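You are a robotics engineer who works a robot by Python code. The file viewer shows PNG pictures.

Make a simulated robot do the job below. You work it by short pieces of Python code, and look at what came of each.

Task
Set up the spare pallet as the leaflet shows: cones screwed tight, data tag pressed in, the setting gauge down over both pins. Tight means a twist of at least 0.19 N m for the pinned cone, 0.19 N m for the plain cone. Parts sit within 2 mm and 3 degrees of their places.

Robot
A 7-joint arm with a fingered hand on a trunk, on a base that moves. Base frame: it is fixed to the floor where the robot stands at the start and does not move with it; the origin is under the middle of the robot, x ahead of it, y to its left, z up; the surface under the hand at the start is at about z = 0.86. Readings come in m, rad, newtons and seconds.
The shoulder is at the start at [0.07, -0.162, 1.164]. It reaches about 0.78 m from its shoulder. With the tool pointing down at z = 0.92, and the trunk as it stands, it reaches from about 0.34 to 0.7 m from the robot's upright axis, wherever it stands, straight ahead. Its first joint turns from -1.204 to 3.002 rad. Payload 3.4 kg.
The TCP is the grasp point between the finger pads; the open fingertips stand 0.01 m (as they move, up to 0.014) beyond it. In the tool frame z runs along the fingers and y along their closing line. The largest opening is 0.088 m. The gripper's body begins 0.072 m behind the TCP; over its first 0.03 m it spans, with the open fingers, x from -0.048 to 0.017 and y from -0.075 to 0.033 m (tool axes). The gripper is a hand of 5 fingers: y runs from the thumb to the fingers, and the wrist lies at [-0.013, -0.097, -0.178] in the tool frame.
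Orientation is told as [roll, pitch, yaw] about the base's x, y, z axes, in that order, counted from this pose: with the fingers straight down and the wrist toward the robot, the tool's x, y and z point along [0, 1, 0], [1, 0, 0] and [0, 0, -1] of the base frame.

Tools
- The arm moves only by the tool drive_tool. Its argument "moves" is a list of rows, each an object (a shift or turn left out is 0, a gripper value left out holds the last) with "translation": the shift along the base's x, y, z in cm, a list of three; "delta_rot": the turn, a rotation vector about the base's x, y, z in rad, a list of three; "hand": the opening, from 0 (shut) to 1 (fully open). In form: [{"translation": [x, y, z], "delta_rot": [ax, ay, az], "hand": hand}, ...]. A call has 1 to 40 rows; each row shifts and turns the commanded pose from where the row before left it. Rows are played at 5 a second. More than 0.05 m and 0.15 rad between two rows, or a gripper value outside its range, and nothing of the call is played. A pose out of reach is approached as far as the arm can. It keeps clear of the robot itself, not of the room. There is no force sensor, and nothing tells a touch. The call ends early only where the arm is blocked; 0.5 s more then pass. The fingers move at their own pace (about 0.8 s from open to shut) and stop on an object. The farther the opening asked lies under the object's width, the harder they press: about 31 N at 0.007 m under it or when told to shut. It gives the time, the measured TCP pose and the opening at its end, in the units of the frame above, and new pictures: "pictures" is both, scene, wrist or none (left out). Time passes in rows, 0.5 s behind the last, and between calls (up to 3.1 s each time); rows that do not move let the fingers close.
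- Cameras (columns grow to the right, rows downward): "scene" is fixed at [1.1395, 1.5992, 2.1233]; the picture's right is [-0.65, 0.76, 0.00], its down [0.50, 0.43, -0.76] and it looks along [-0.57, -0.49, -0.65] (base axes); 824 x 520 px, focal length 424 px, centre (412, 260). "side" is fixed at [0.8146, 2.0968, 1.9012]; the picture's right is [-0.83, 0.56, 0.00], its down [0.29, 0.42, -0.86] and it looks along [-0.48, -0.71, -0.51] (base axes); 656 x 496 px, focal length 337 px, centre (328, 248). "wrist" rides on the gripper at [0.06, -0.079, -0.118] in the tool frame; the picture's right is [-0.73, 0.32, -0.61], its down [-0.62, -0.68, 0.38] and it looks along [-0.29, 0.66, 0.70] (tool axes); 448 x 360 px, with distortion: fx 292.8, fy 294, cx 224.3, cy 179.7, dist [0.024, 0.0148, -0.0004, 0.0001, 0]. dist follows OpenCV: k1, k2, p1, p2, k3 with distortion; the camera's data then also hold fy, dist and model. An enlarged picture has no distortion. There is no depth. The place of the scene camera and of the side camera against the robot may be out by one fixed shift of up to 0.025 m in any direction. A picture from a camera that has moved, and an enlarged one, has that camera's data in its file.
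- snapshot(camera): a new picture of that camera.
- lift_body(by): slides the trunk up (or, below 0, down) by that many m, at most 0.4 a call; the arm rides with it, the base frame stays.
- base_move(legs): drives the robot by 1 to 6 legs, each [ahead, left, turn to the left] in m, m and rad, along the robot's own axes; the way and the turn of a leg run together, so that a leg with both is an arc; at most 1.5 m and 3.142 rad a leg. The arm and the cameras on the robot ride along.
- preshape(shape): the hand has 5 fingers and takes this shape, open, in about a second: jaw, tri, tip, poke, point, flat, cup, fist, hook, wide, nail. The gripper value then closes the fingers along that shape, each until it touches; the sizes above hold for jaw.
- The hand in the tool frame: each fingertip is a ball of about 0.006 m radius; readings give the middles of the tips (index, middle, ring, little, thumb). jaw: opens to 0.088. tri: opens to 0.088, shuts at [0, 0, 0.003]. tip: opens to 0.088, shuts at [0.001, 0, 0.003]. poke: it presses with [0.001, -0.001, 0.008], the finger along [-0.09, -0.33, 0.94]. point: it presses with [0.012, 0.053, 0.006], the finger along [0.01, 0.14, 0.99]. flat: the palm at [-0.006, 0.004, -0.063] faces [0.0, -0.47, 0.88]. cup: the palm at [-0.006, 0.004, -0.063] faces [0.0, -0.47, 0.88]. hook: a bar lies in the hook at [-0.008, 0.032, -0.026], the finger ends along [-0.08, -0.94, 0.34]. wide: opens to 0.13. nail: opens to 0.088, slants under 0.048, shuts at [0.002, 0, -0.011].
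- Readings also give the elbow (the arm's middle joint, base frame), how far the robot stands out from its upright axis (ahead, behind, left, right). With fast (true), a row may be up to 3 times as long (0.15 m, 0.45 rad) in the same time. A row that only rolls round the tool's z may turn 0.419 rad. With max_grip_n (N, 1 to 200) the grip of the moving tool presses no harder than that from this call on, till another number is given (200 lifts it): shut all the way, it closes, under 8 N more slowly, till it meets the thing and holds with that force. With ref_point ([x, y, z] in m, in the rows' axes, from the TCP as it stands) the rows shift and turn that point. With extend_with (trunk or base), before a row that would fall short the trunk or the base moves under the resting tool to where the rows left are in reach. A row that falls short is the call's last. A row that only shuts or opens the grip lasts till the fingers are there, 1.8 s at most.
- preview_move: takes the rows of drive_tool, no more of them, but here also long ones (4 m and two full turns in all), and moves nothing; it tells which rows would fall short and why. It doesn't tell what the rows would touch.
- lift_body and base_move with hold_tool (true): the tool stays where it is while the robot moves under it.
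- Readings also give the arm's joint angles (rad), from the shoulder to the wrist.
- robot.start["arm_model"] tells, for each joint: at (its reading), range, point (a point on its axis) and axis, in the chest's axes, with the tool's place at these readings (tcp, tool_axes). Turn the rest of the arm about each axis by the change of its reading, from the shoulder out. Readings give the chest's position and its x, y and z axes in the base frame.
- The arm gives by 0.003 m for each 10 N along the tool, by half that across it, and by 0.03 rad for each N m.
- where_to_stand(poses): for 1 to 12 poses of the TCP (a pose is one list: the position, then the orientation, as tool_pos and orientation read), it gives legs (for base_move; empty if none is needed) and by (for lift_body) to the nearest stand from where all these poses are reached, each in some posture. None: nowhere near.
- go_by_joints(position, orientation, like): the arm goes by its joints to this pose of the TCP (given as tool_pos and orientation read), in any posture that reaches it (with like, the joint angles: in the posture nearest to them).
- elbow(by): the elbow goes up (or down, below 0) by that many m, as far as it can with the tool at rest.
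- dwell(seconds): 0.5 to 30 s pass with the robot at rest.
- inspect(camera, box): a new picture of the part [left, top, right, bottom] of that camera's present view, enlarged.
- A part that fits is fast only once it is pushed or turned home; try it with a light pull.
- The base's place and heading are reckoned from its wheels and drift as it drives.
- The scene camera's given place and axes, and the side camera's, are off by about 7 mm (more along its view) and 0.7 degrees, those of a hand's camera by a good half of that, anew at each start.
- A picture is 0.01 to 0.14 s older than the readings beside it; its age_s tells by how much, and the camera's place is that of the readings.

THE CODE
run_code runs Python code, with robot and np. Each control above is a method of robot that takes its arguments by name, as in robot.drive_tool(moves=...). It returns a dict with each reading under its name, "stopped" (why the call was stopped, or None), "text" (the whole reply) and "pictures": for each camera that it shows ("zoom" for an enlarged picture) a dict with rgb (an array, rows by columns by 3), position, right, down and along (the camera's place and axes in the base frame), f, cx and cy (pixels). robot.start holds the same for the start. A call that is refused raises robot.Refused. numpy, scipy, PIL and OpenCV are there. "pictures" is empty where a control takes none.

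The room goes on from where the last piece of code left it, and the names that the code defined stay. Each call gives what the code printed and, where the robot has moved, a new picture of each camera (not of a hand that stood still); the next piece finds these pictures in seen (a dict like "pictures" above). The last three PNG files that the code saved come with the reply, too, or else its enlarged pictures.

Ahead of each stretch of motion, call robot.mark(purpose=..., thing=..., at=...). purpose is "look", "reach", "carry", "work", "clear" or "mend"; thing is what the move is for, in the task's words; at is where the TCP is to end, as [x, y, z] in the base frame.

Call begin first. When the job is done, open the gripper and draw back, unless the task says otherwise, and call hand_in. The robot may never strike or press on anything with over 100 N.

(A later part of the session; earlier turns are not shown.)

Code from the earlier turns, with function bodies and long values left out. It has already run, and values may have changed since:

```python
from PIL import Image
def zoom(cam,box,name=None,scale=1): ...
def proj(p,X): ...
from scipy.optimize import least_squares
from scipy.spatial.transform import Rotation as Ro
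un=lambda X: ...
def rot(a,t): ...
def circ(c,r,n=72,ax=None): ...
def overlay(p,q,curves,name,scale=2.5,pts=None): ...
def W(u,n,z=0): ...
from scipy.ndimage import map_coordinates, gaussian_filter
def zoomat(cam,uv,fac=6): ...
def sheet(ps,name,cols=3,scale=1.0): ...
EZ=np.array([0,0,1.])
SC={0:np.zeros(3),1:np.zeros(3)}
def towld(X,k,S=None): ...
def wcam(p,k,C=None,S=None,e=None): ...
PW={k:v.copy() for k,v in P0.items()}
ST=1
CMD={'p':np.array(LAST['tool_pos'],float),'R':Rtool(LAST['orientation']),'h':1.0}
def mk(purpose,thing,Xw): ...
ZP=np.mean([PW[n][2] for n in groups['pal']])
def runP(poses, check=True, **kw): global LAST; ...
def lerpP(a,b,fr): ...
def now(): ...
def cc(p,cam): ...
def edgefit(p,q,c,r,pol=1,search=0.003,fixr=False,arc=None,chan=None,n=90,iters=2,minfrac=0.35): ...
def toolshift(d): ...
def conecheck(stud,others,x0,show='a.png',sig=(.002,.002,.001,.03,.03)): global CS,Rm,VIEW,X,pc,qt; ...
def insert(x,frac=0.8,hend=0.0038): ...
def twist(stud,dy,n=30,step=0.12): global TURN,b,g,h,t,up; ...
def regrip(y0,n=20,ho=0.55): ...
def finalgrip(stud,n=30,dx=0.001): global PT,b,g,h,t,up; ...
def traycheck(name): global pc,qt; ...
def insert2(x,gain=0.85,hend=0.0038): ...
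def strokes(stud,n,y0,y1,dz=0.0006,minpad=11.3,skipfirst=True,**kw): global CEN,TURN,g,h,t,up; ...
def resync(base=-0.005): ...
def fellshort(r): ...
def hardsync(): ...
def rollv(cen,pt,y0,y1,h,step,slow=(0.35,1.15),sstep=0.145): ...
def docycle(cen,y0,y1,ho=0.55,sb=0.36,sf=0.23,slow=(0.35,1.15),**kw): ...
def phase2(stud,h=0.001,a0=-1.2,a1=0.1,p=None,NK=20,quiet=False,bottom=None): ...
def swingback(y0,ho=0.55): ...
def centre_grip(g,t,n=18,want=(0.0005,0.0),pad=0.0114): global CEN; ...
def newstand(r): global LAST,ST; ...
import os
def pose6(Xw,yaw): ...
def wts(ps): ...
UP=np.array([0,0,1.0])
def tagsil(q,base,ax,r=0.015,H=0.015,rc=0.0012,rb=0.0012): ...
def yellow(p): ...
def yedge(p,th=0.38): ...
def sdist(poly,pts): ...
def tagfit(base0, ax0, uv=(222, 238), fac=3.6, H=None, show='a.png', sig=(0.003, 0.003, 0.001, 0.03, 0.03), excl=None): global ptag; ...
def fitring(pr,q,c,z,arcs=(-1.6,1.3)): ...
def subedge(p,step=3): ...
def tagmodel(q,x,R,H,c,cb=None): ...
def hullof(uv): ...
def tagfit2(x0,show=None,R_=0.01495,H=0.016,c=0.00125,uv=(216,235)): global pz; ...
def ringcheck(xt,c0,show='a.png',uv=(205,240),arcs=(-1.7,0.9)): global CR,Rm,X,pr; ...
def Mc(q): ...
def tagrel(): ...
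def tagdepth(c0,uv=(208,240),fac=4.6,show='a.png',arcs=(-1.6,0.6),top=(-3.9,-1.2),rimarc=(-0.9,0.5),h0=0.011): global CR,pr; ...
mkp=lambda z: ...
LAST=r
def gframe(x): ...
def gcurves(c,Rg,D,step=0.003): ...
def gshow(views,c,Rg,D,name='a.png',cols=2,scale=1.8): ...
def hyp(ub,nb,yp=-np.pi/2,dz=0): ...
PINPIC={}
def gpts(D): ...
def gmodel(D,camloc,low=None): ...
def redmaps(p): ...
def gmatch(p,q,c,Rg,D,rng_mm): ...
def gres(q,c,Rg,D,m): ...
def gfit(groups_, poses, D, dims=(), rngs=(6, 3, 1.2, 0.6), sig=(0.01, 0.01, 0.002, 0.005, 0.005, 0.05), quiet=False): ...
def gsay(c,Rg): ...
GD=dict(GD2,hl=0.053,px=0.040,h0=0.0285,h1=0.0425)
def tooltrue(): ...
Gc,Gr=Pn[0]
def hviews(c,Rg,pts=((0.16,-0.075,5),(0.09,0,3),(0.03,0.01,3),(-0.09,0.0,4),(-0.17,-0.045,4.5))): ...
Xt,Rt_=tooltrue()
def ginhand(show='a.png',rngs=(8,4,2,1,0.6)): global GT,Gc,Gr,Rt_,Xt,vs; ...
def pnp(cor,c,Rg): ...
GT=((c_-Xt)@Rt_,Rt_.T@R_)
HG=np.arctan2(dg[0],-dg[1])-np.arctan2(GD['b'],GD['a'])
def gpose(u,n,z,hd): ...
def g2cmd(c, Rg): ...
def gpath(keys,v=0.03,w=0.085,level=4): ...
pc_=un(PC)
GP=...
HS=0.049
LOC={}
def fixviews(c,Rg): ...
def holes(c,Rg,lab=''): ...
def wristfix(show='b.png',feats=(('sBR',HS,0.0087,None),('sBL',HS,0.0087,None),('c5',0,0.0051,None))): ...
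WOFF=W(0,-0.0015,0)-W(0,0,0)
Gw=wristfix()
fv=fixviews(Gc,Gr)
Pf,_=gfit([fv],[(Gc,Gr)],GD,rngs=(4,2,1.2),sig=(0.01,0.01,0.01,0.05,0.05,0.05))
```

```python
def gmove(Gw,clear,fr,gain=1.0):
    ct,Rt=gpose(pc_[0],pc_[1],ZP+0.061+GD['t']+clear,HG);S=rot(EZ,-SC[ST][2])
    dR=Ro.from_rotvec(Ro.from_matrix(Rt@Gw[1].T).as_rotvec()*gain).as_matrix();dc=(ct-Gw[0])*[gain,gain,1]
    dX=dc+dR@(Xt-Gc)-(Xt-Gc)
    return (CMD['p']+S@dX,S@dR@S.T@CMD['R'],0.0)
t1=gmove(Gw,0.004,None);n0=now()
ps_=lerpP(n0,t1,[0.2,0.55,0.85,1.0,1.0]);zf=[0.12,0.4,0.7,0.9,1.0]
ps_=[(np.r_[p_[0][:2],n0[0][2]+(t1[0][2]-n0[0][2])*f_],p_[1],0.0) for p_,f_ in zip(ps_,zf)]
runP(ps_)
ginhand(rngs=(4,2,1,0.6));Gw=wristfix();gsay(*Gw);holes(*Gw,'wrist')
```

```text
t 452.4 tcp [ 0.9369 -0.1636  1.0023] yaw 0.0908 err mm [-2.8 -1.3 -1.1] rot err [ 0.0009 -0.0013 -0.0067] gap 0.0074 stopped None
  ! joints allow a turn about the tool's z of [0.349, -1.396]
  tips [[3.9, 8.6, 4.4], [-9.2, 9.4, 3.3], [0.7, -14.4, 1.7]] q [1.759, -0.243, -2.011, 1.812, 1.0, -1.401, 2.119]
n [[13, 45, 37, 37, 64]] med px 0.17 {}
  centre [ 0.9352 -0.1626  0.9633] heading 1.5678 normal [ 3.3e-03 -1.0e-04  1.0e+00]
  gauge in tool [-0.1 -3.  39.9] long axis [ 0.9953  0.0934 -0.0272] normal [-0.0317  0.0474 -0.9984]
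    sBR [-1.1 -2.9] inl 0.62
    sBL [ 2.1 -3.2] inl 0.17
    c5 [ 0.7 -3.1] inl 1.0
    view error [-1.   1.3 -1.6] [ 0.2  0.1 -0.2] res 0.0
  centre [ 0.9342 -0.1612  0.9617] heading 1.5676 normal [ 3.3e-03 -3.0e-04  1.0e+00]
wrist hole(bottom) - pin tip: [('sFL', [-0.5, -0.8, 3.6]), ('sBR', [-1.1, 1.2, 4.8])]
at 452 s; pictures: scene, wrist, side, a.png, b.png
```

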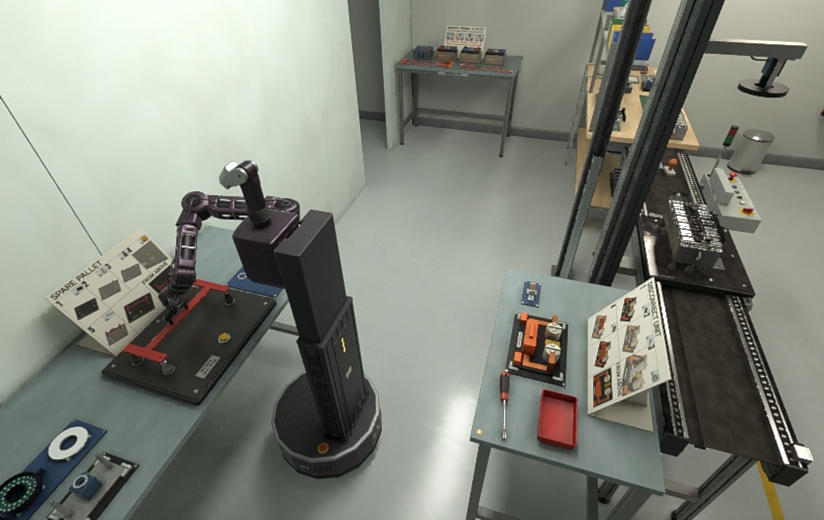

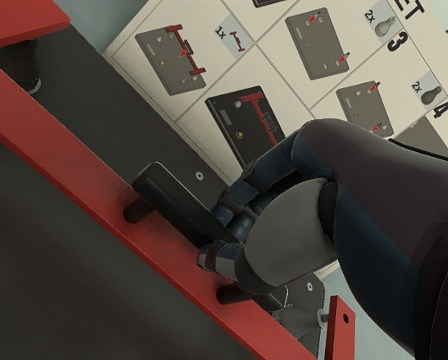

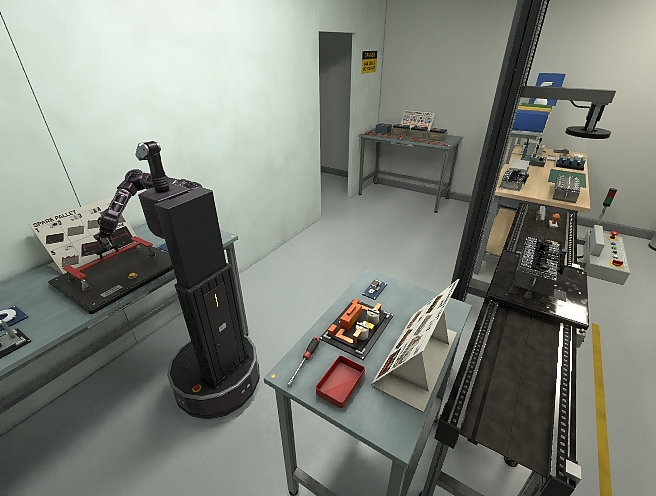

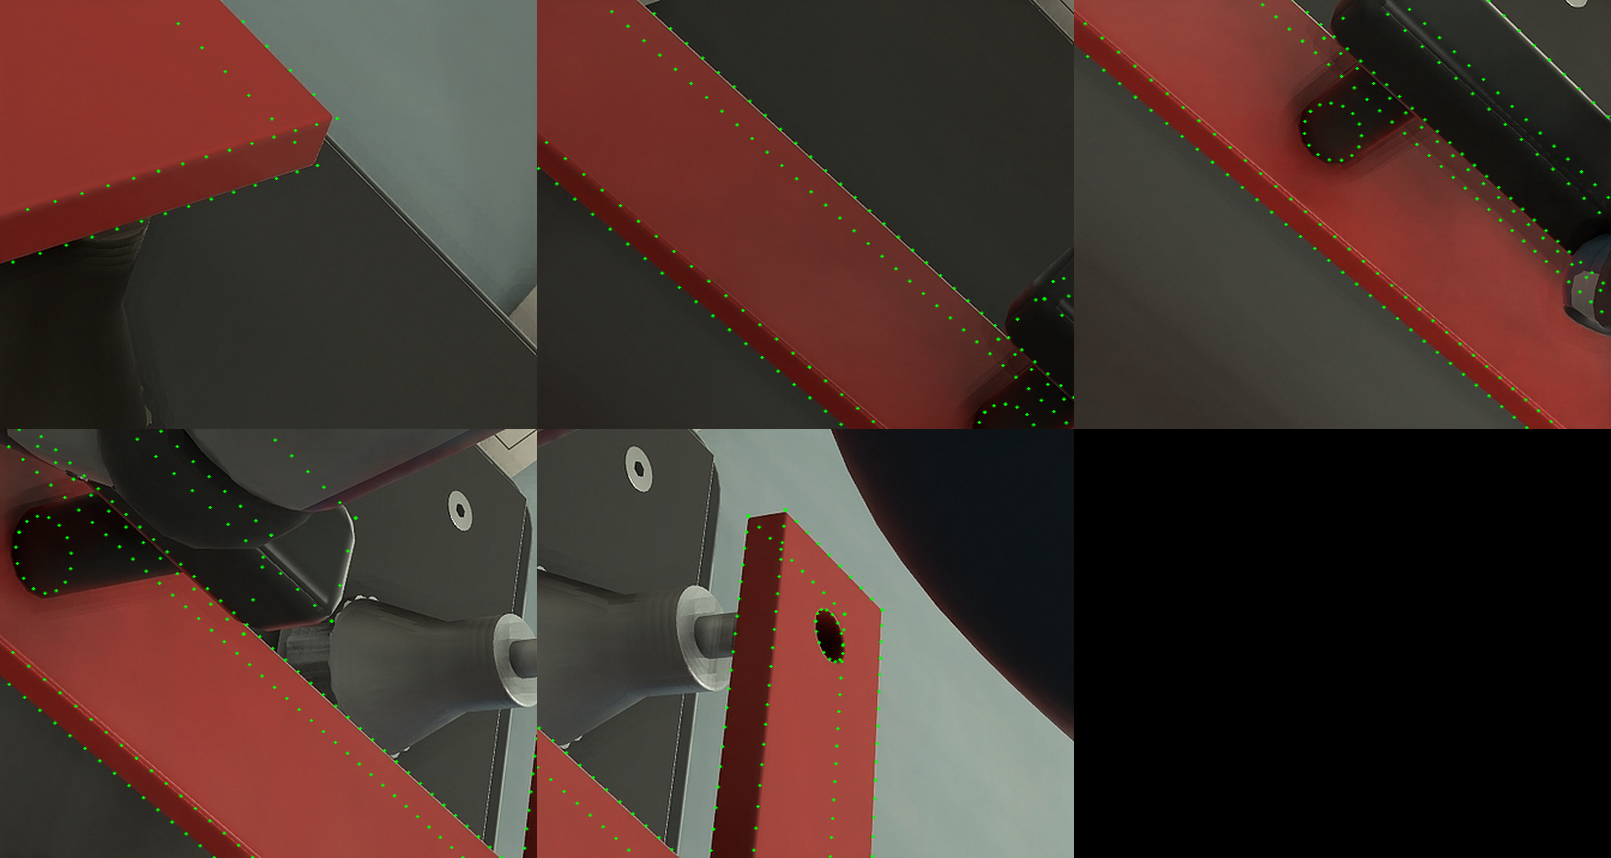

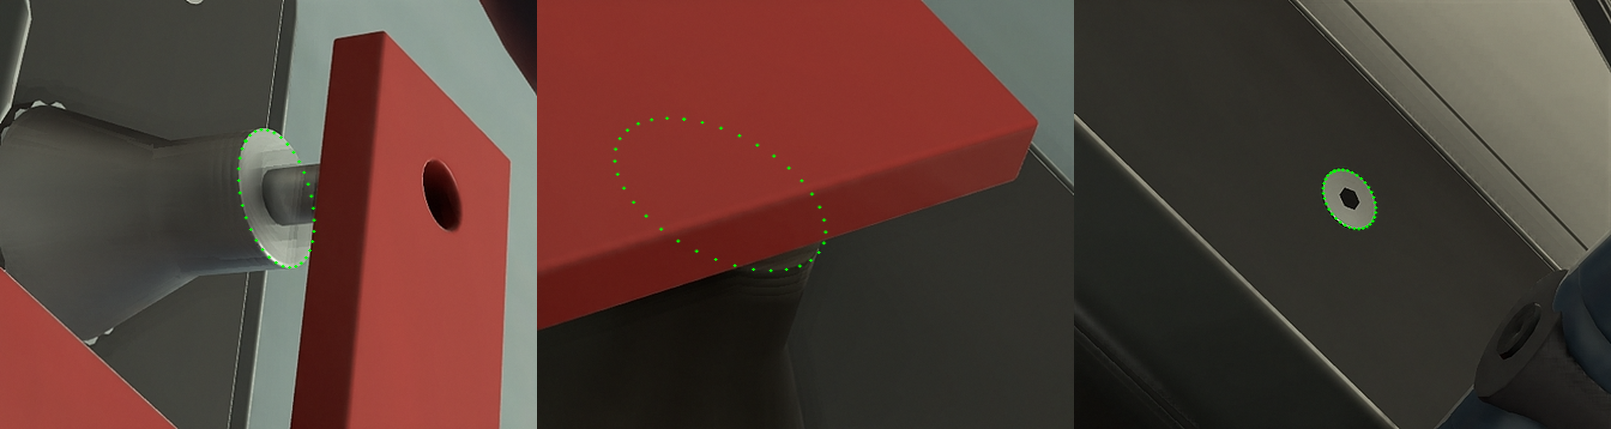

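```python
for n_ in ('sFL','sBL'): LOC['side',n_]=W(0.0004,0.0015,0)-W(0,0,0)
for n_ in ('sBR','sFR'): LOC['side',n_]=W(0.0004,0.001,0)-W(0,0,0)
fv=fixviews(*Gw);Pf,_=gfit([fv],[Gw],GD,rngs=(3,1.5,1.2),sig=(0.01,0.01,0.01,0.05,0.05,0.05));holes(*Pf[0],'fixed')
assert np.linalg.norm(Pf[0][0]-Gw[0])<0.002
t1=gmove(Gw,0.0025,None)
ps_=[t1]+[(t1[0]-d_*UP,t1[1],0.0) for d_ in (0.002,0.004,0.006,0.0085,0.011,0.013,0.0145)]
runP(ps_)
GT0=GT
ginhand(rngs=(4,2,1,0.6));Gw=wristfix(feats=(('c5',0,0.0051,None),('c1',0,0.0051,None)));gsay(*Gw);holes(*Gw,'wrist')
fv=fixviews(*Gw);Pf,_=gfit([fv],[Gw],GD,rngs=(3,1.5,1.2),sig=(0.01,0.01,0.01,0.05,0.05,0.05));holes(*Pf[0],'fixed')
sheet([p for p,q in fv],'b.png',2,1.0)
```

```text
n [[175, 186, 160, 165]] med px 0.37 {}
fixed hole(bottom) - pin tip: [('sFL', [-0.2, -0.8, 3.7]), ('sBR', [-0.9, 1.3, 5.4])]
t 454.2 tcp [ 0.9379 -0.1639  0.987 ] yaw 0.1008 err mm [-2.4 -1.5 -0.3] rot err [ 0.0007  0.0023 -0.0024] gap 0.0074 stopped None
  ! joints allow a turn about the tool's z of [0.349, -1.571]
  tips [[3.9, 8.6, 4.4], [-9.2, 9.4, 3.3], [0.7, -14.4, 1.7]] q [1.7, -0.243, -2.032, 1.792, 0.944, -1.405, 2.117]
n [[15, 43, 33, 43, 65]] med px 0.26 {}
  centre [ 0.9349 -0.1623  0.9458] heading 1.5786 normal [-1.2e-03  2.0e-04  1.0e+00]
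  gauge in tool [ 0.1 -2.9 39.9] long axis [ 0.9952  0.0928 -0.0318] normal [-0.0362  0.0457 -0.9983]
    c5 [ 0.5 -0.3] inl 1.0
    c1 [ 0.8 -0.5] inl 0.98
    view error [-0.3  0.7  0.4] [ 0.1 -0.2 -0.4] res 0.1
  centre [ 0.9346 -0.1615  0.9462] heading 1.5782 normal [-1.5e-03  1.0e-04  1.0e+00]
wrist hole(bottom) - pin tip: [('sFL', [-0.7, 0.8, -11.0]), ('sBR', [0.0, -0.9, -11.5])]
n [[183, 191, 176, 185]] med px 0.45 {}
fixed hole(bottom) - pin tip: [('sFL', [-0.5, -0.8, -12.2]), ('sBR', [-0.3, -1.0, -11.3])]
at 454 s; pictures: scene, wrist, side, a.png, b.png
```

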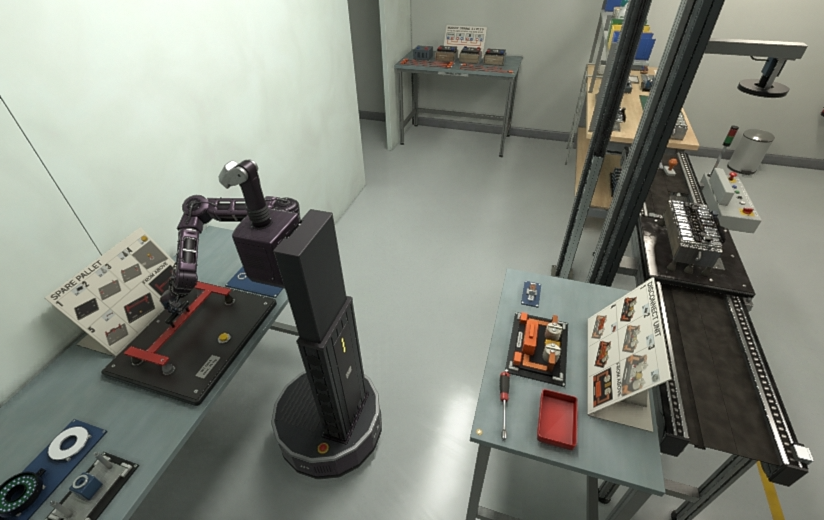

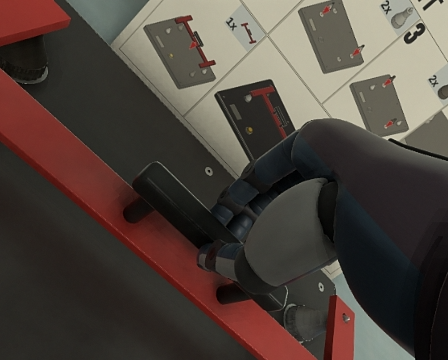

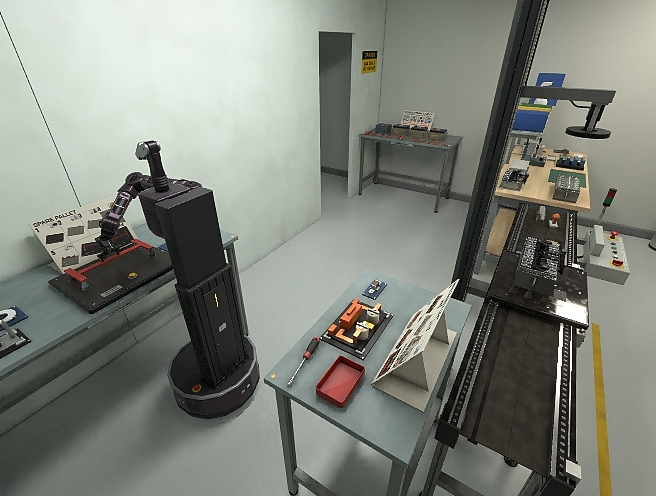

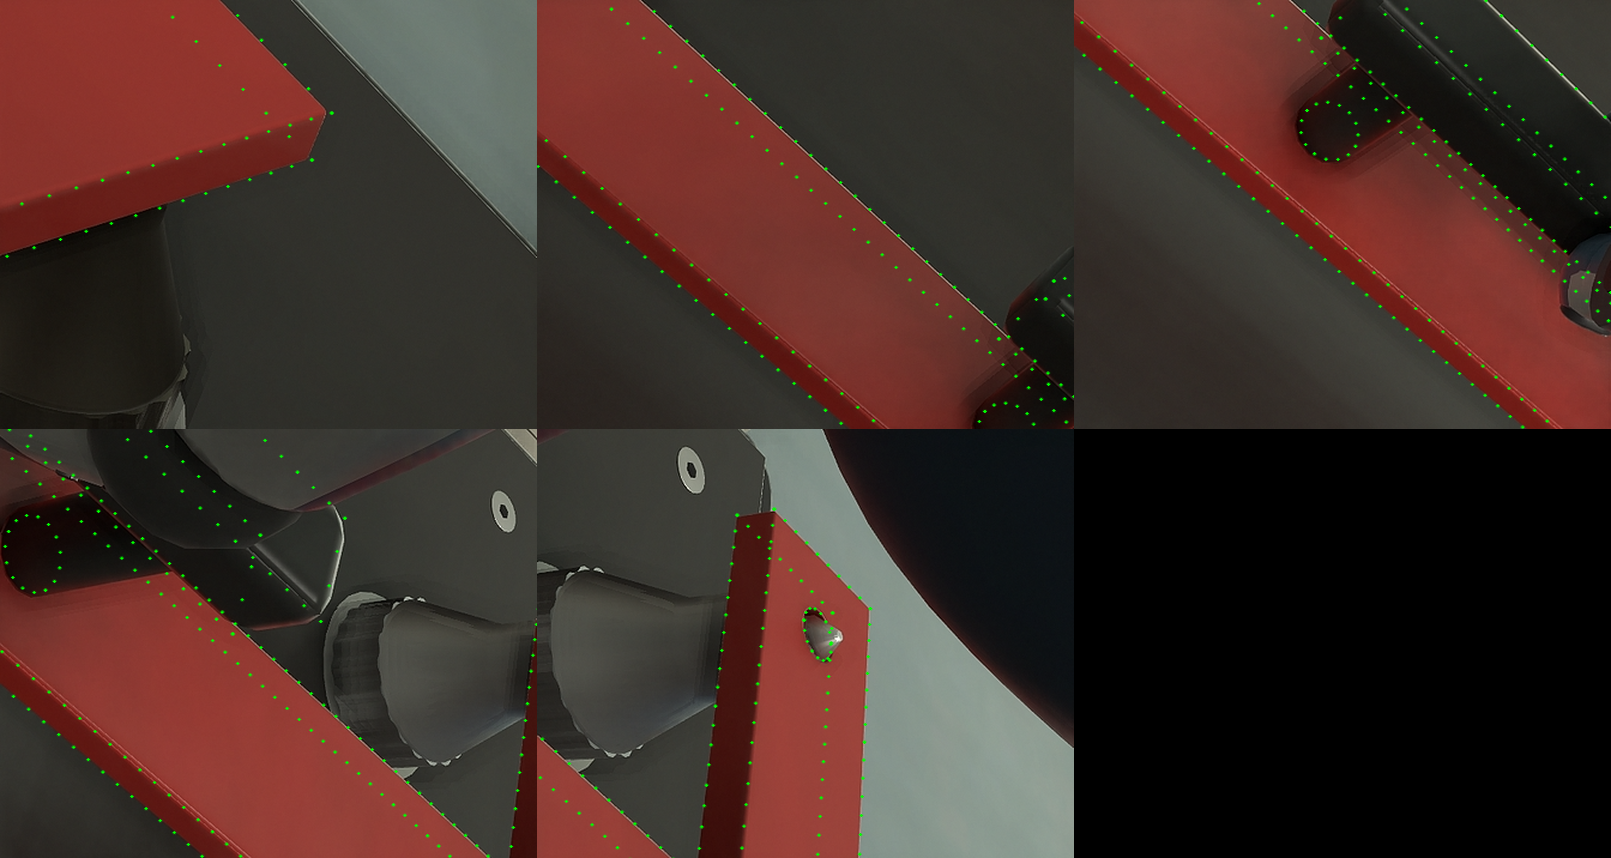

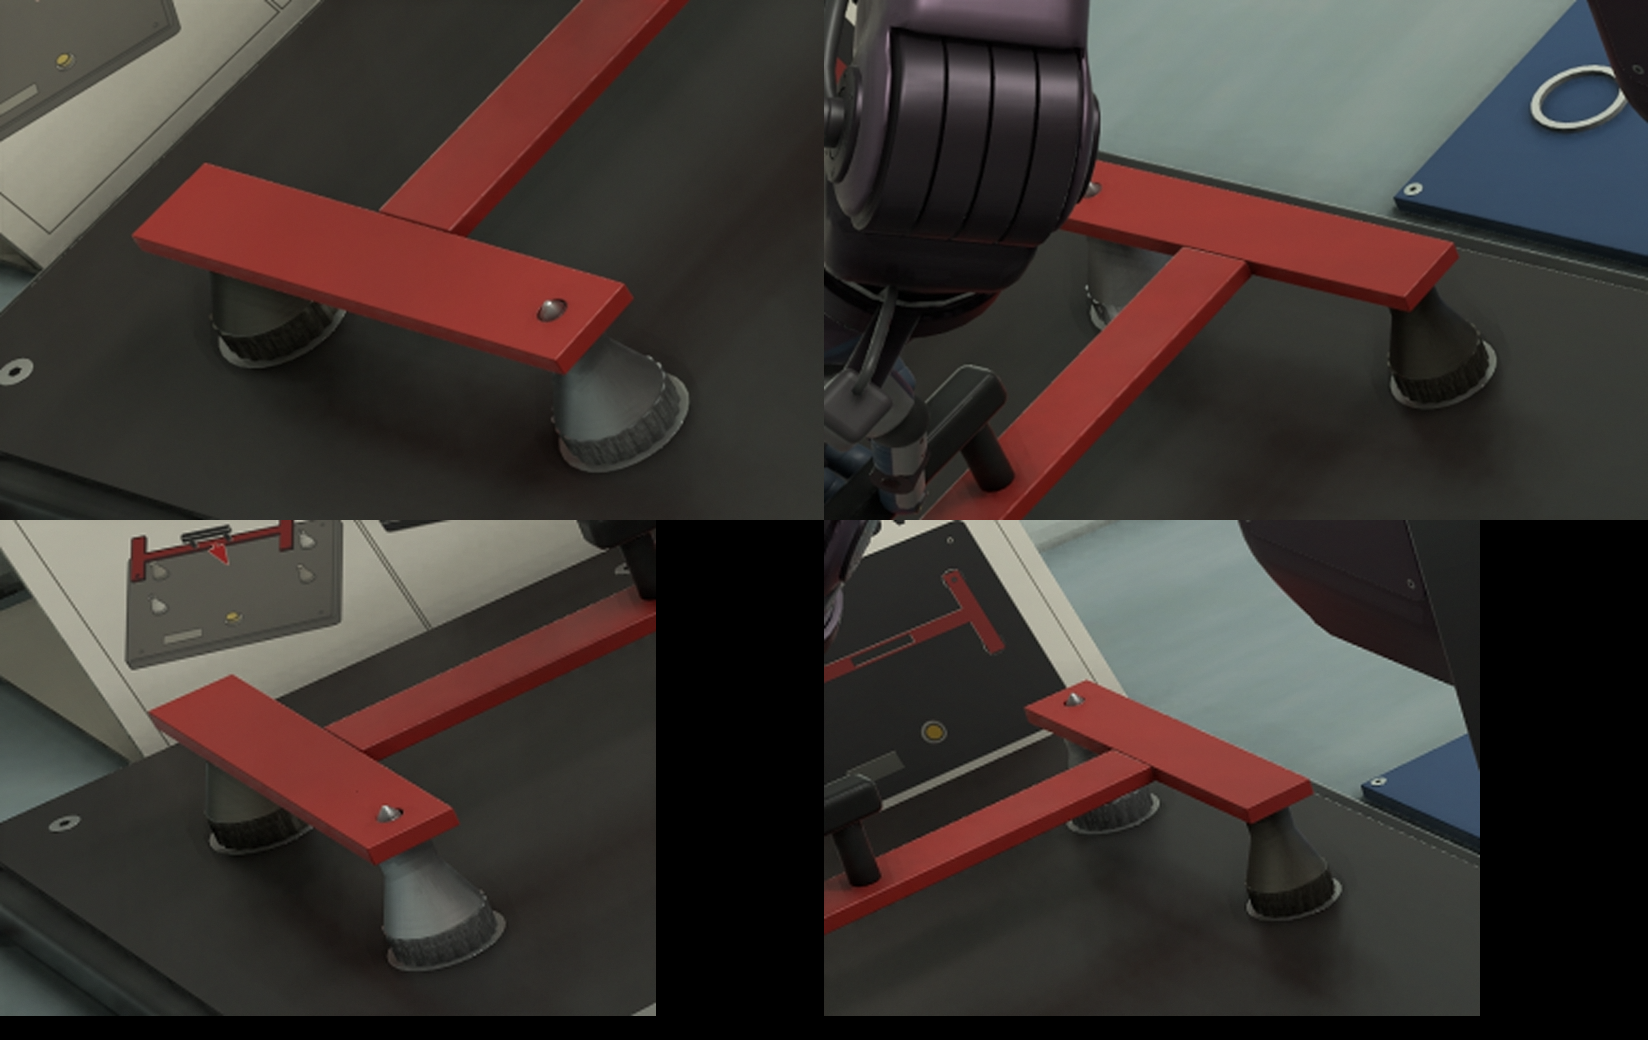

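```python
p0,R0_,_=now()
runP([(p0-0.0015*UP,R0_,0.0)])
p0,R0_,_=now()
back=rot(EZ,-SC[ST][2])@(W(-0.03,0.04,0)-W(0,0,0))
ps_=[(p0,R0_,0.5),(p0+0.008*UP,R0_,0.55),(p0+0.03*UP,R0_,0.6),(p0+0.06*UP+back*0.2,R0_,0.7),(p0+0.09*UP+back*0.6,R0_,0.8),(p0+0.11*UP+back*0.9,R0_,0.8),(p0+0.115*UP+back,R0_,0.8)]
try:
    runP(ps_,check='only')
except RuntimeError as e:
    print(str(e)[:300]);back=back*0;ps_=[(np.r_[p0[:2],p_[0][2]],p_[1],p_[2]) for p_ in ps_];runP(ps_,check='only')
mk('clear','setting gauge',towld(ps_[-1][0],ST))
runP(ps_)
fv=fixviews(*Gw);Pf,_=gfit([fv],[Gw],GD,rngs=(3,1.5,1.2),sig=(0.01,0.01,0.01,0.05,0.05,0.05));holes(*Pf[0],'fixed');gsay(*Pf[0])
sheet([p for p,q in fv],'b.png',2,1.0);zoom('scene',[40,220,290,410],'c.png',1.6)
```

```text
t 454.6 tcp [ 0.9379 -0.1639  0.9868] yaw 0.1008 err mm [-2.4 -1.5  1. ] rot err [ 0.0007  0.0023 -0.0024] gap 0.0075 stopped None
  ! joints allow a turn about the tool's z of [0.349, -1.571]
  tips [[3.9, 8.6, 4.4], [-9.2, 9.4, 3.3], [-0.9, -13.9, 2.2]] q [1.698, -0.244, -2.032, 1.789, 0.944, -1.405, 2.117]
t 457.9 tcp [ 0.9085 -0.1238  1.0993] yaw 0.1018 err mm [-1.8 -1.4 -1.5] rot err [ 0.0015 -0.003  -0.0012] gap 0.0685 stopped None
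  ! joints allow a turn about the tool's z of [0.349, -1.222]
  tips [[4.2, 40.3, 3.7], [-9.8, 41.7, 2.9], [-0.3, -42.5, 2.7]] q [2.075, -0.155, -1.859, 2.066, 1.257, -1.41, 2.178]
n [[183, 211, 170, 184]] med px 0.43 {}
fixed hole(bottom) - pin tip: [('sFL', [-0.6, 0.2, -11.7]), ('sBR', [-0.2, -0.5, -11.0])]
  centre [ 0.9346 -0.1615  0.9461] heading 1.5755 normal [5.e-04 3.e-03 1.e+00]
at 458 s; pictures: scene, wrist, side, b.png, c.png
```

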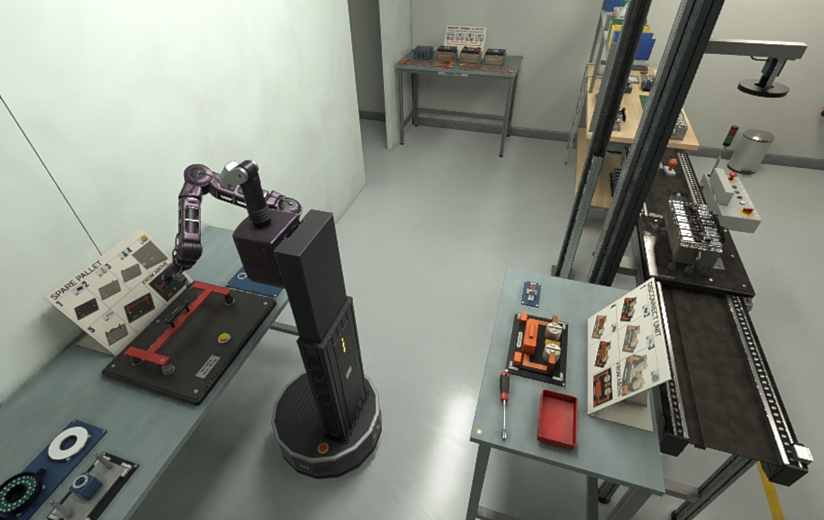

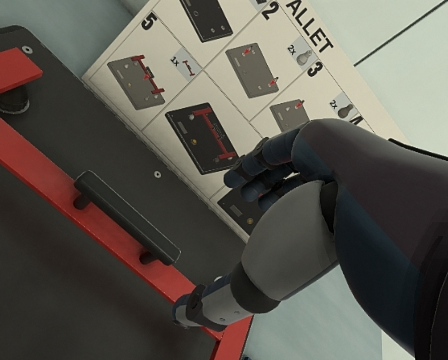

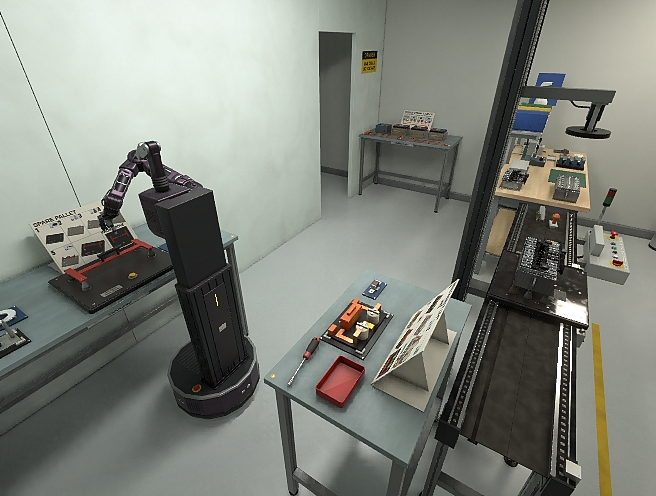

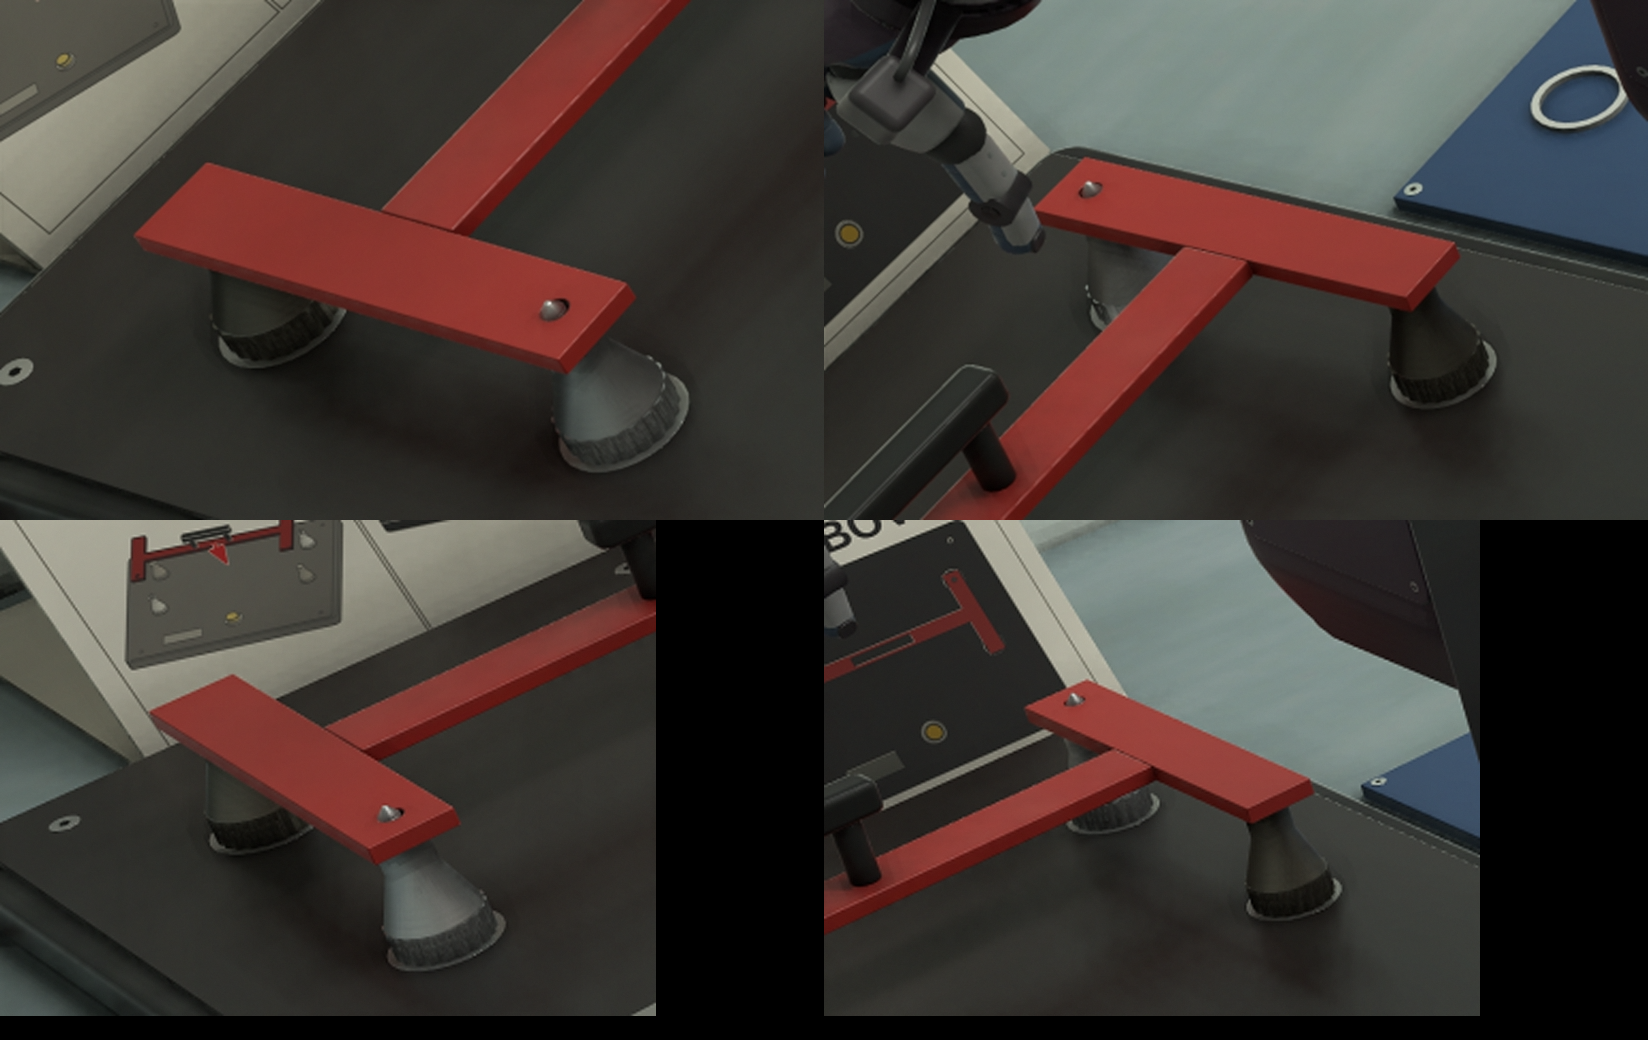

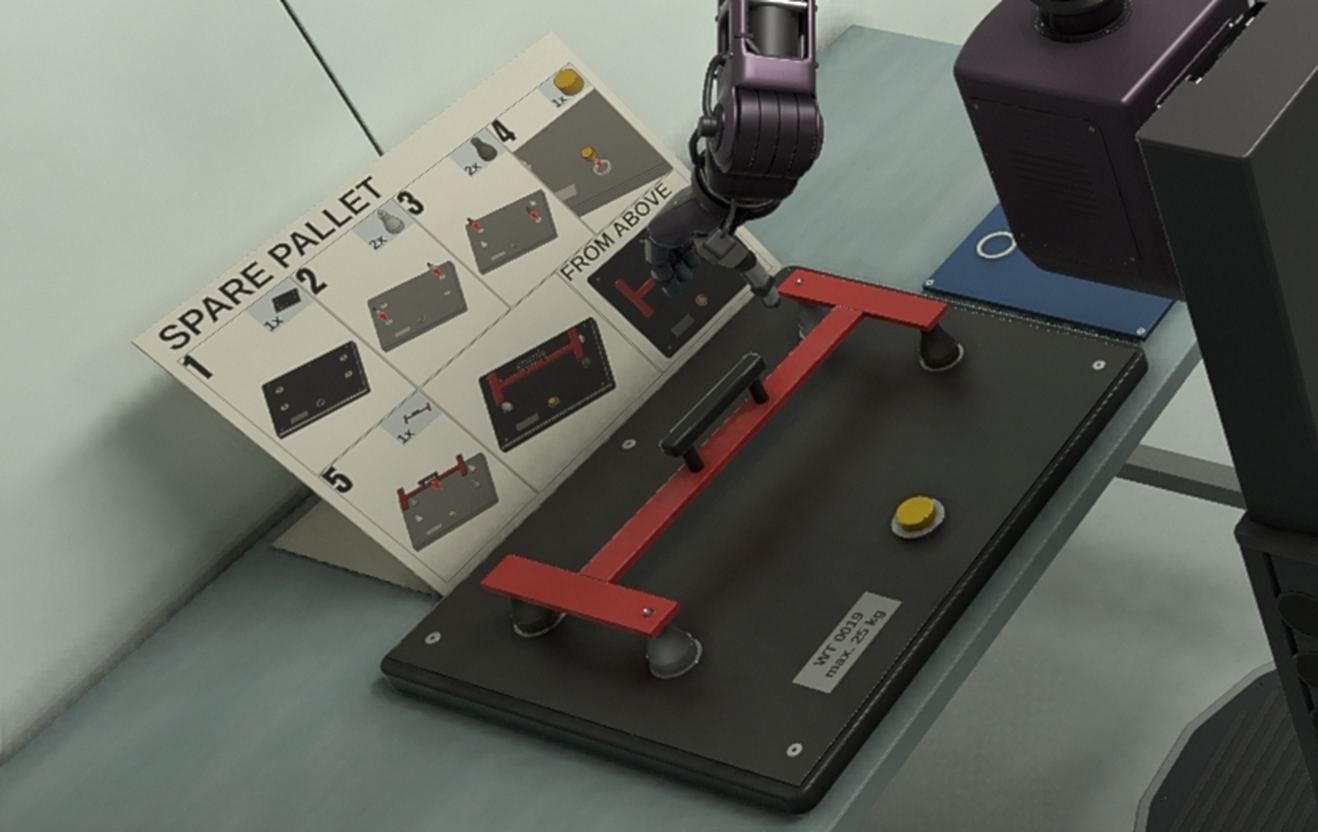

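```python
ims=[]
for cam in ('scene','side'):
    a=robot.start['pictures'][cam]['rgb'].astype(float);b=robot.snapshot(camera=cam)['pictures'][cam]['rgb'].astype(float)
    b2=b*a.mean()/b.mean();d=gaussian_filter(np.abs(a-b2).mean(2),1)
    out=b.copy();out[d>22]=[255,0,255];ims+=[a.astype(np.uint8),out.astype(np.uint8)]
sheet(ims,'a.png',2,1.0)
```

```text
at 458 s; pictures: a.png
```

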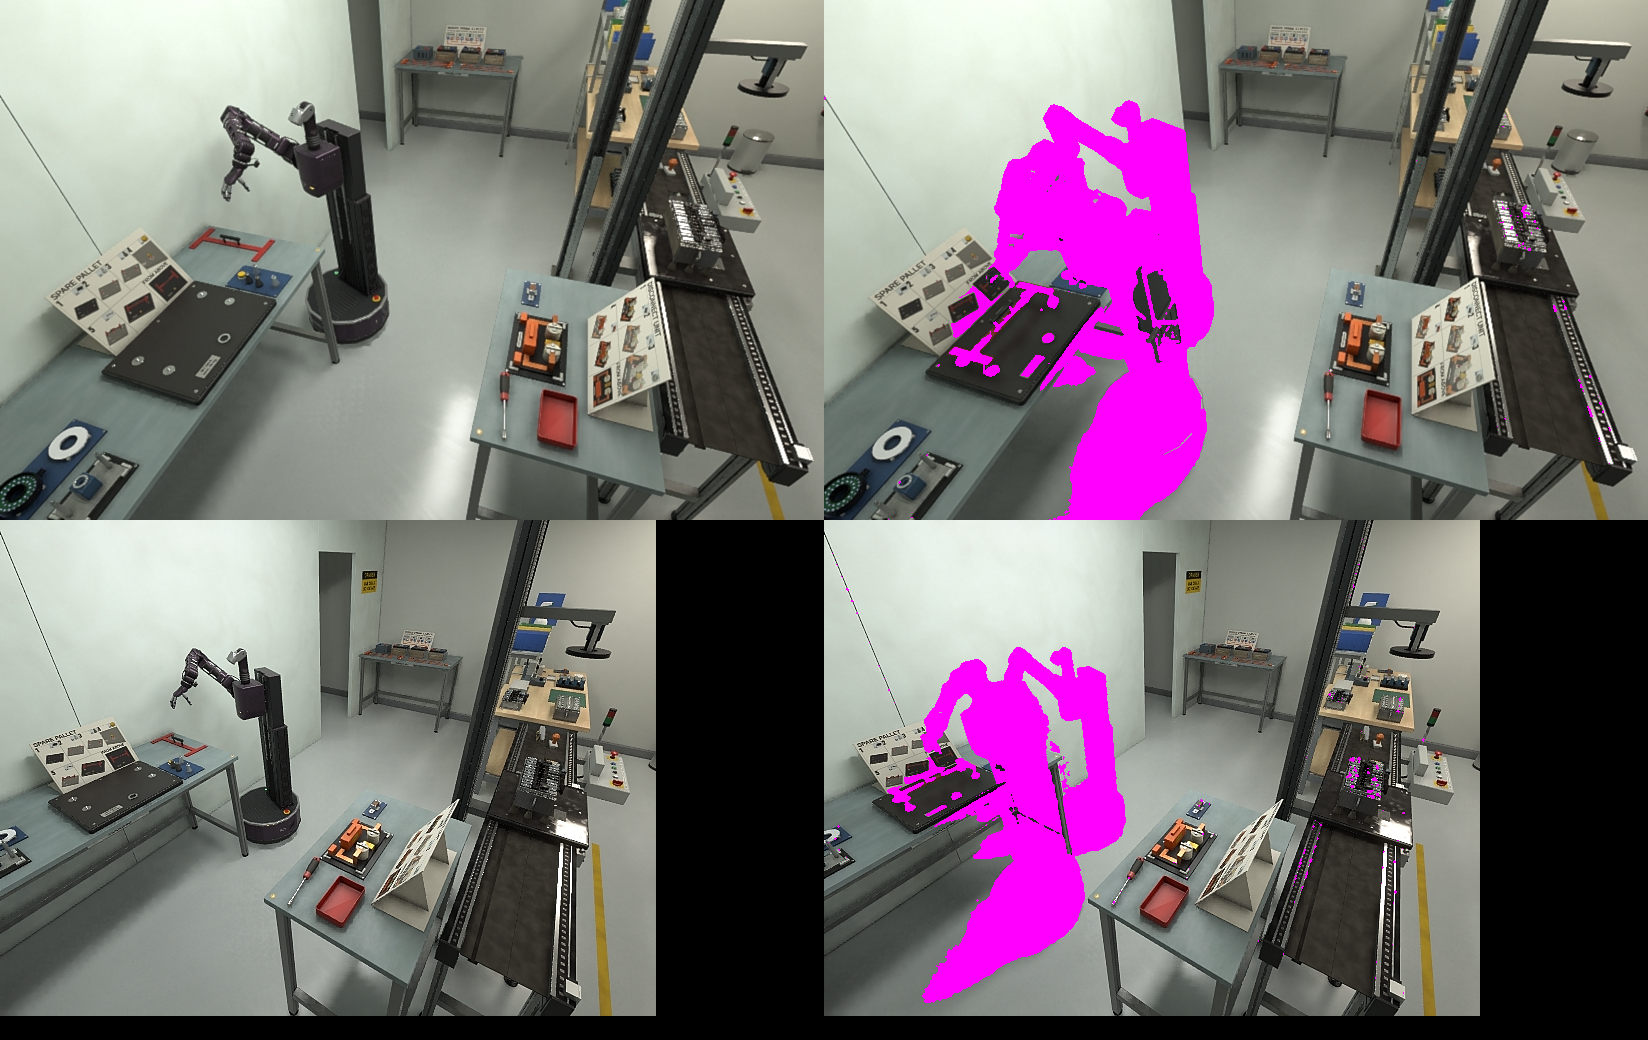

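Request:
hand_in()

```text
Handed in.
```

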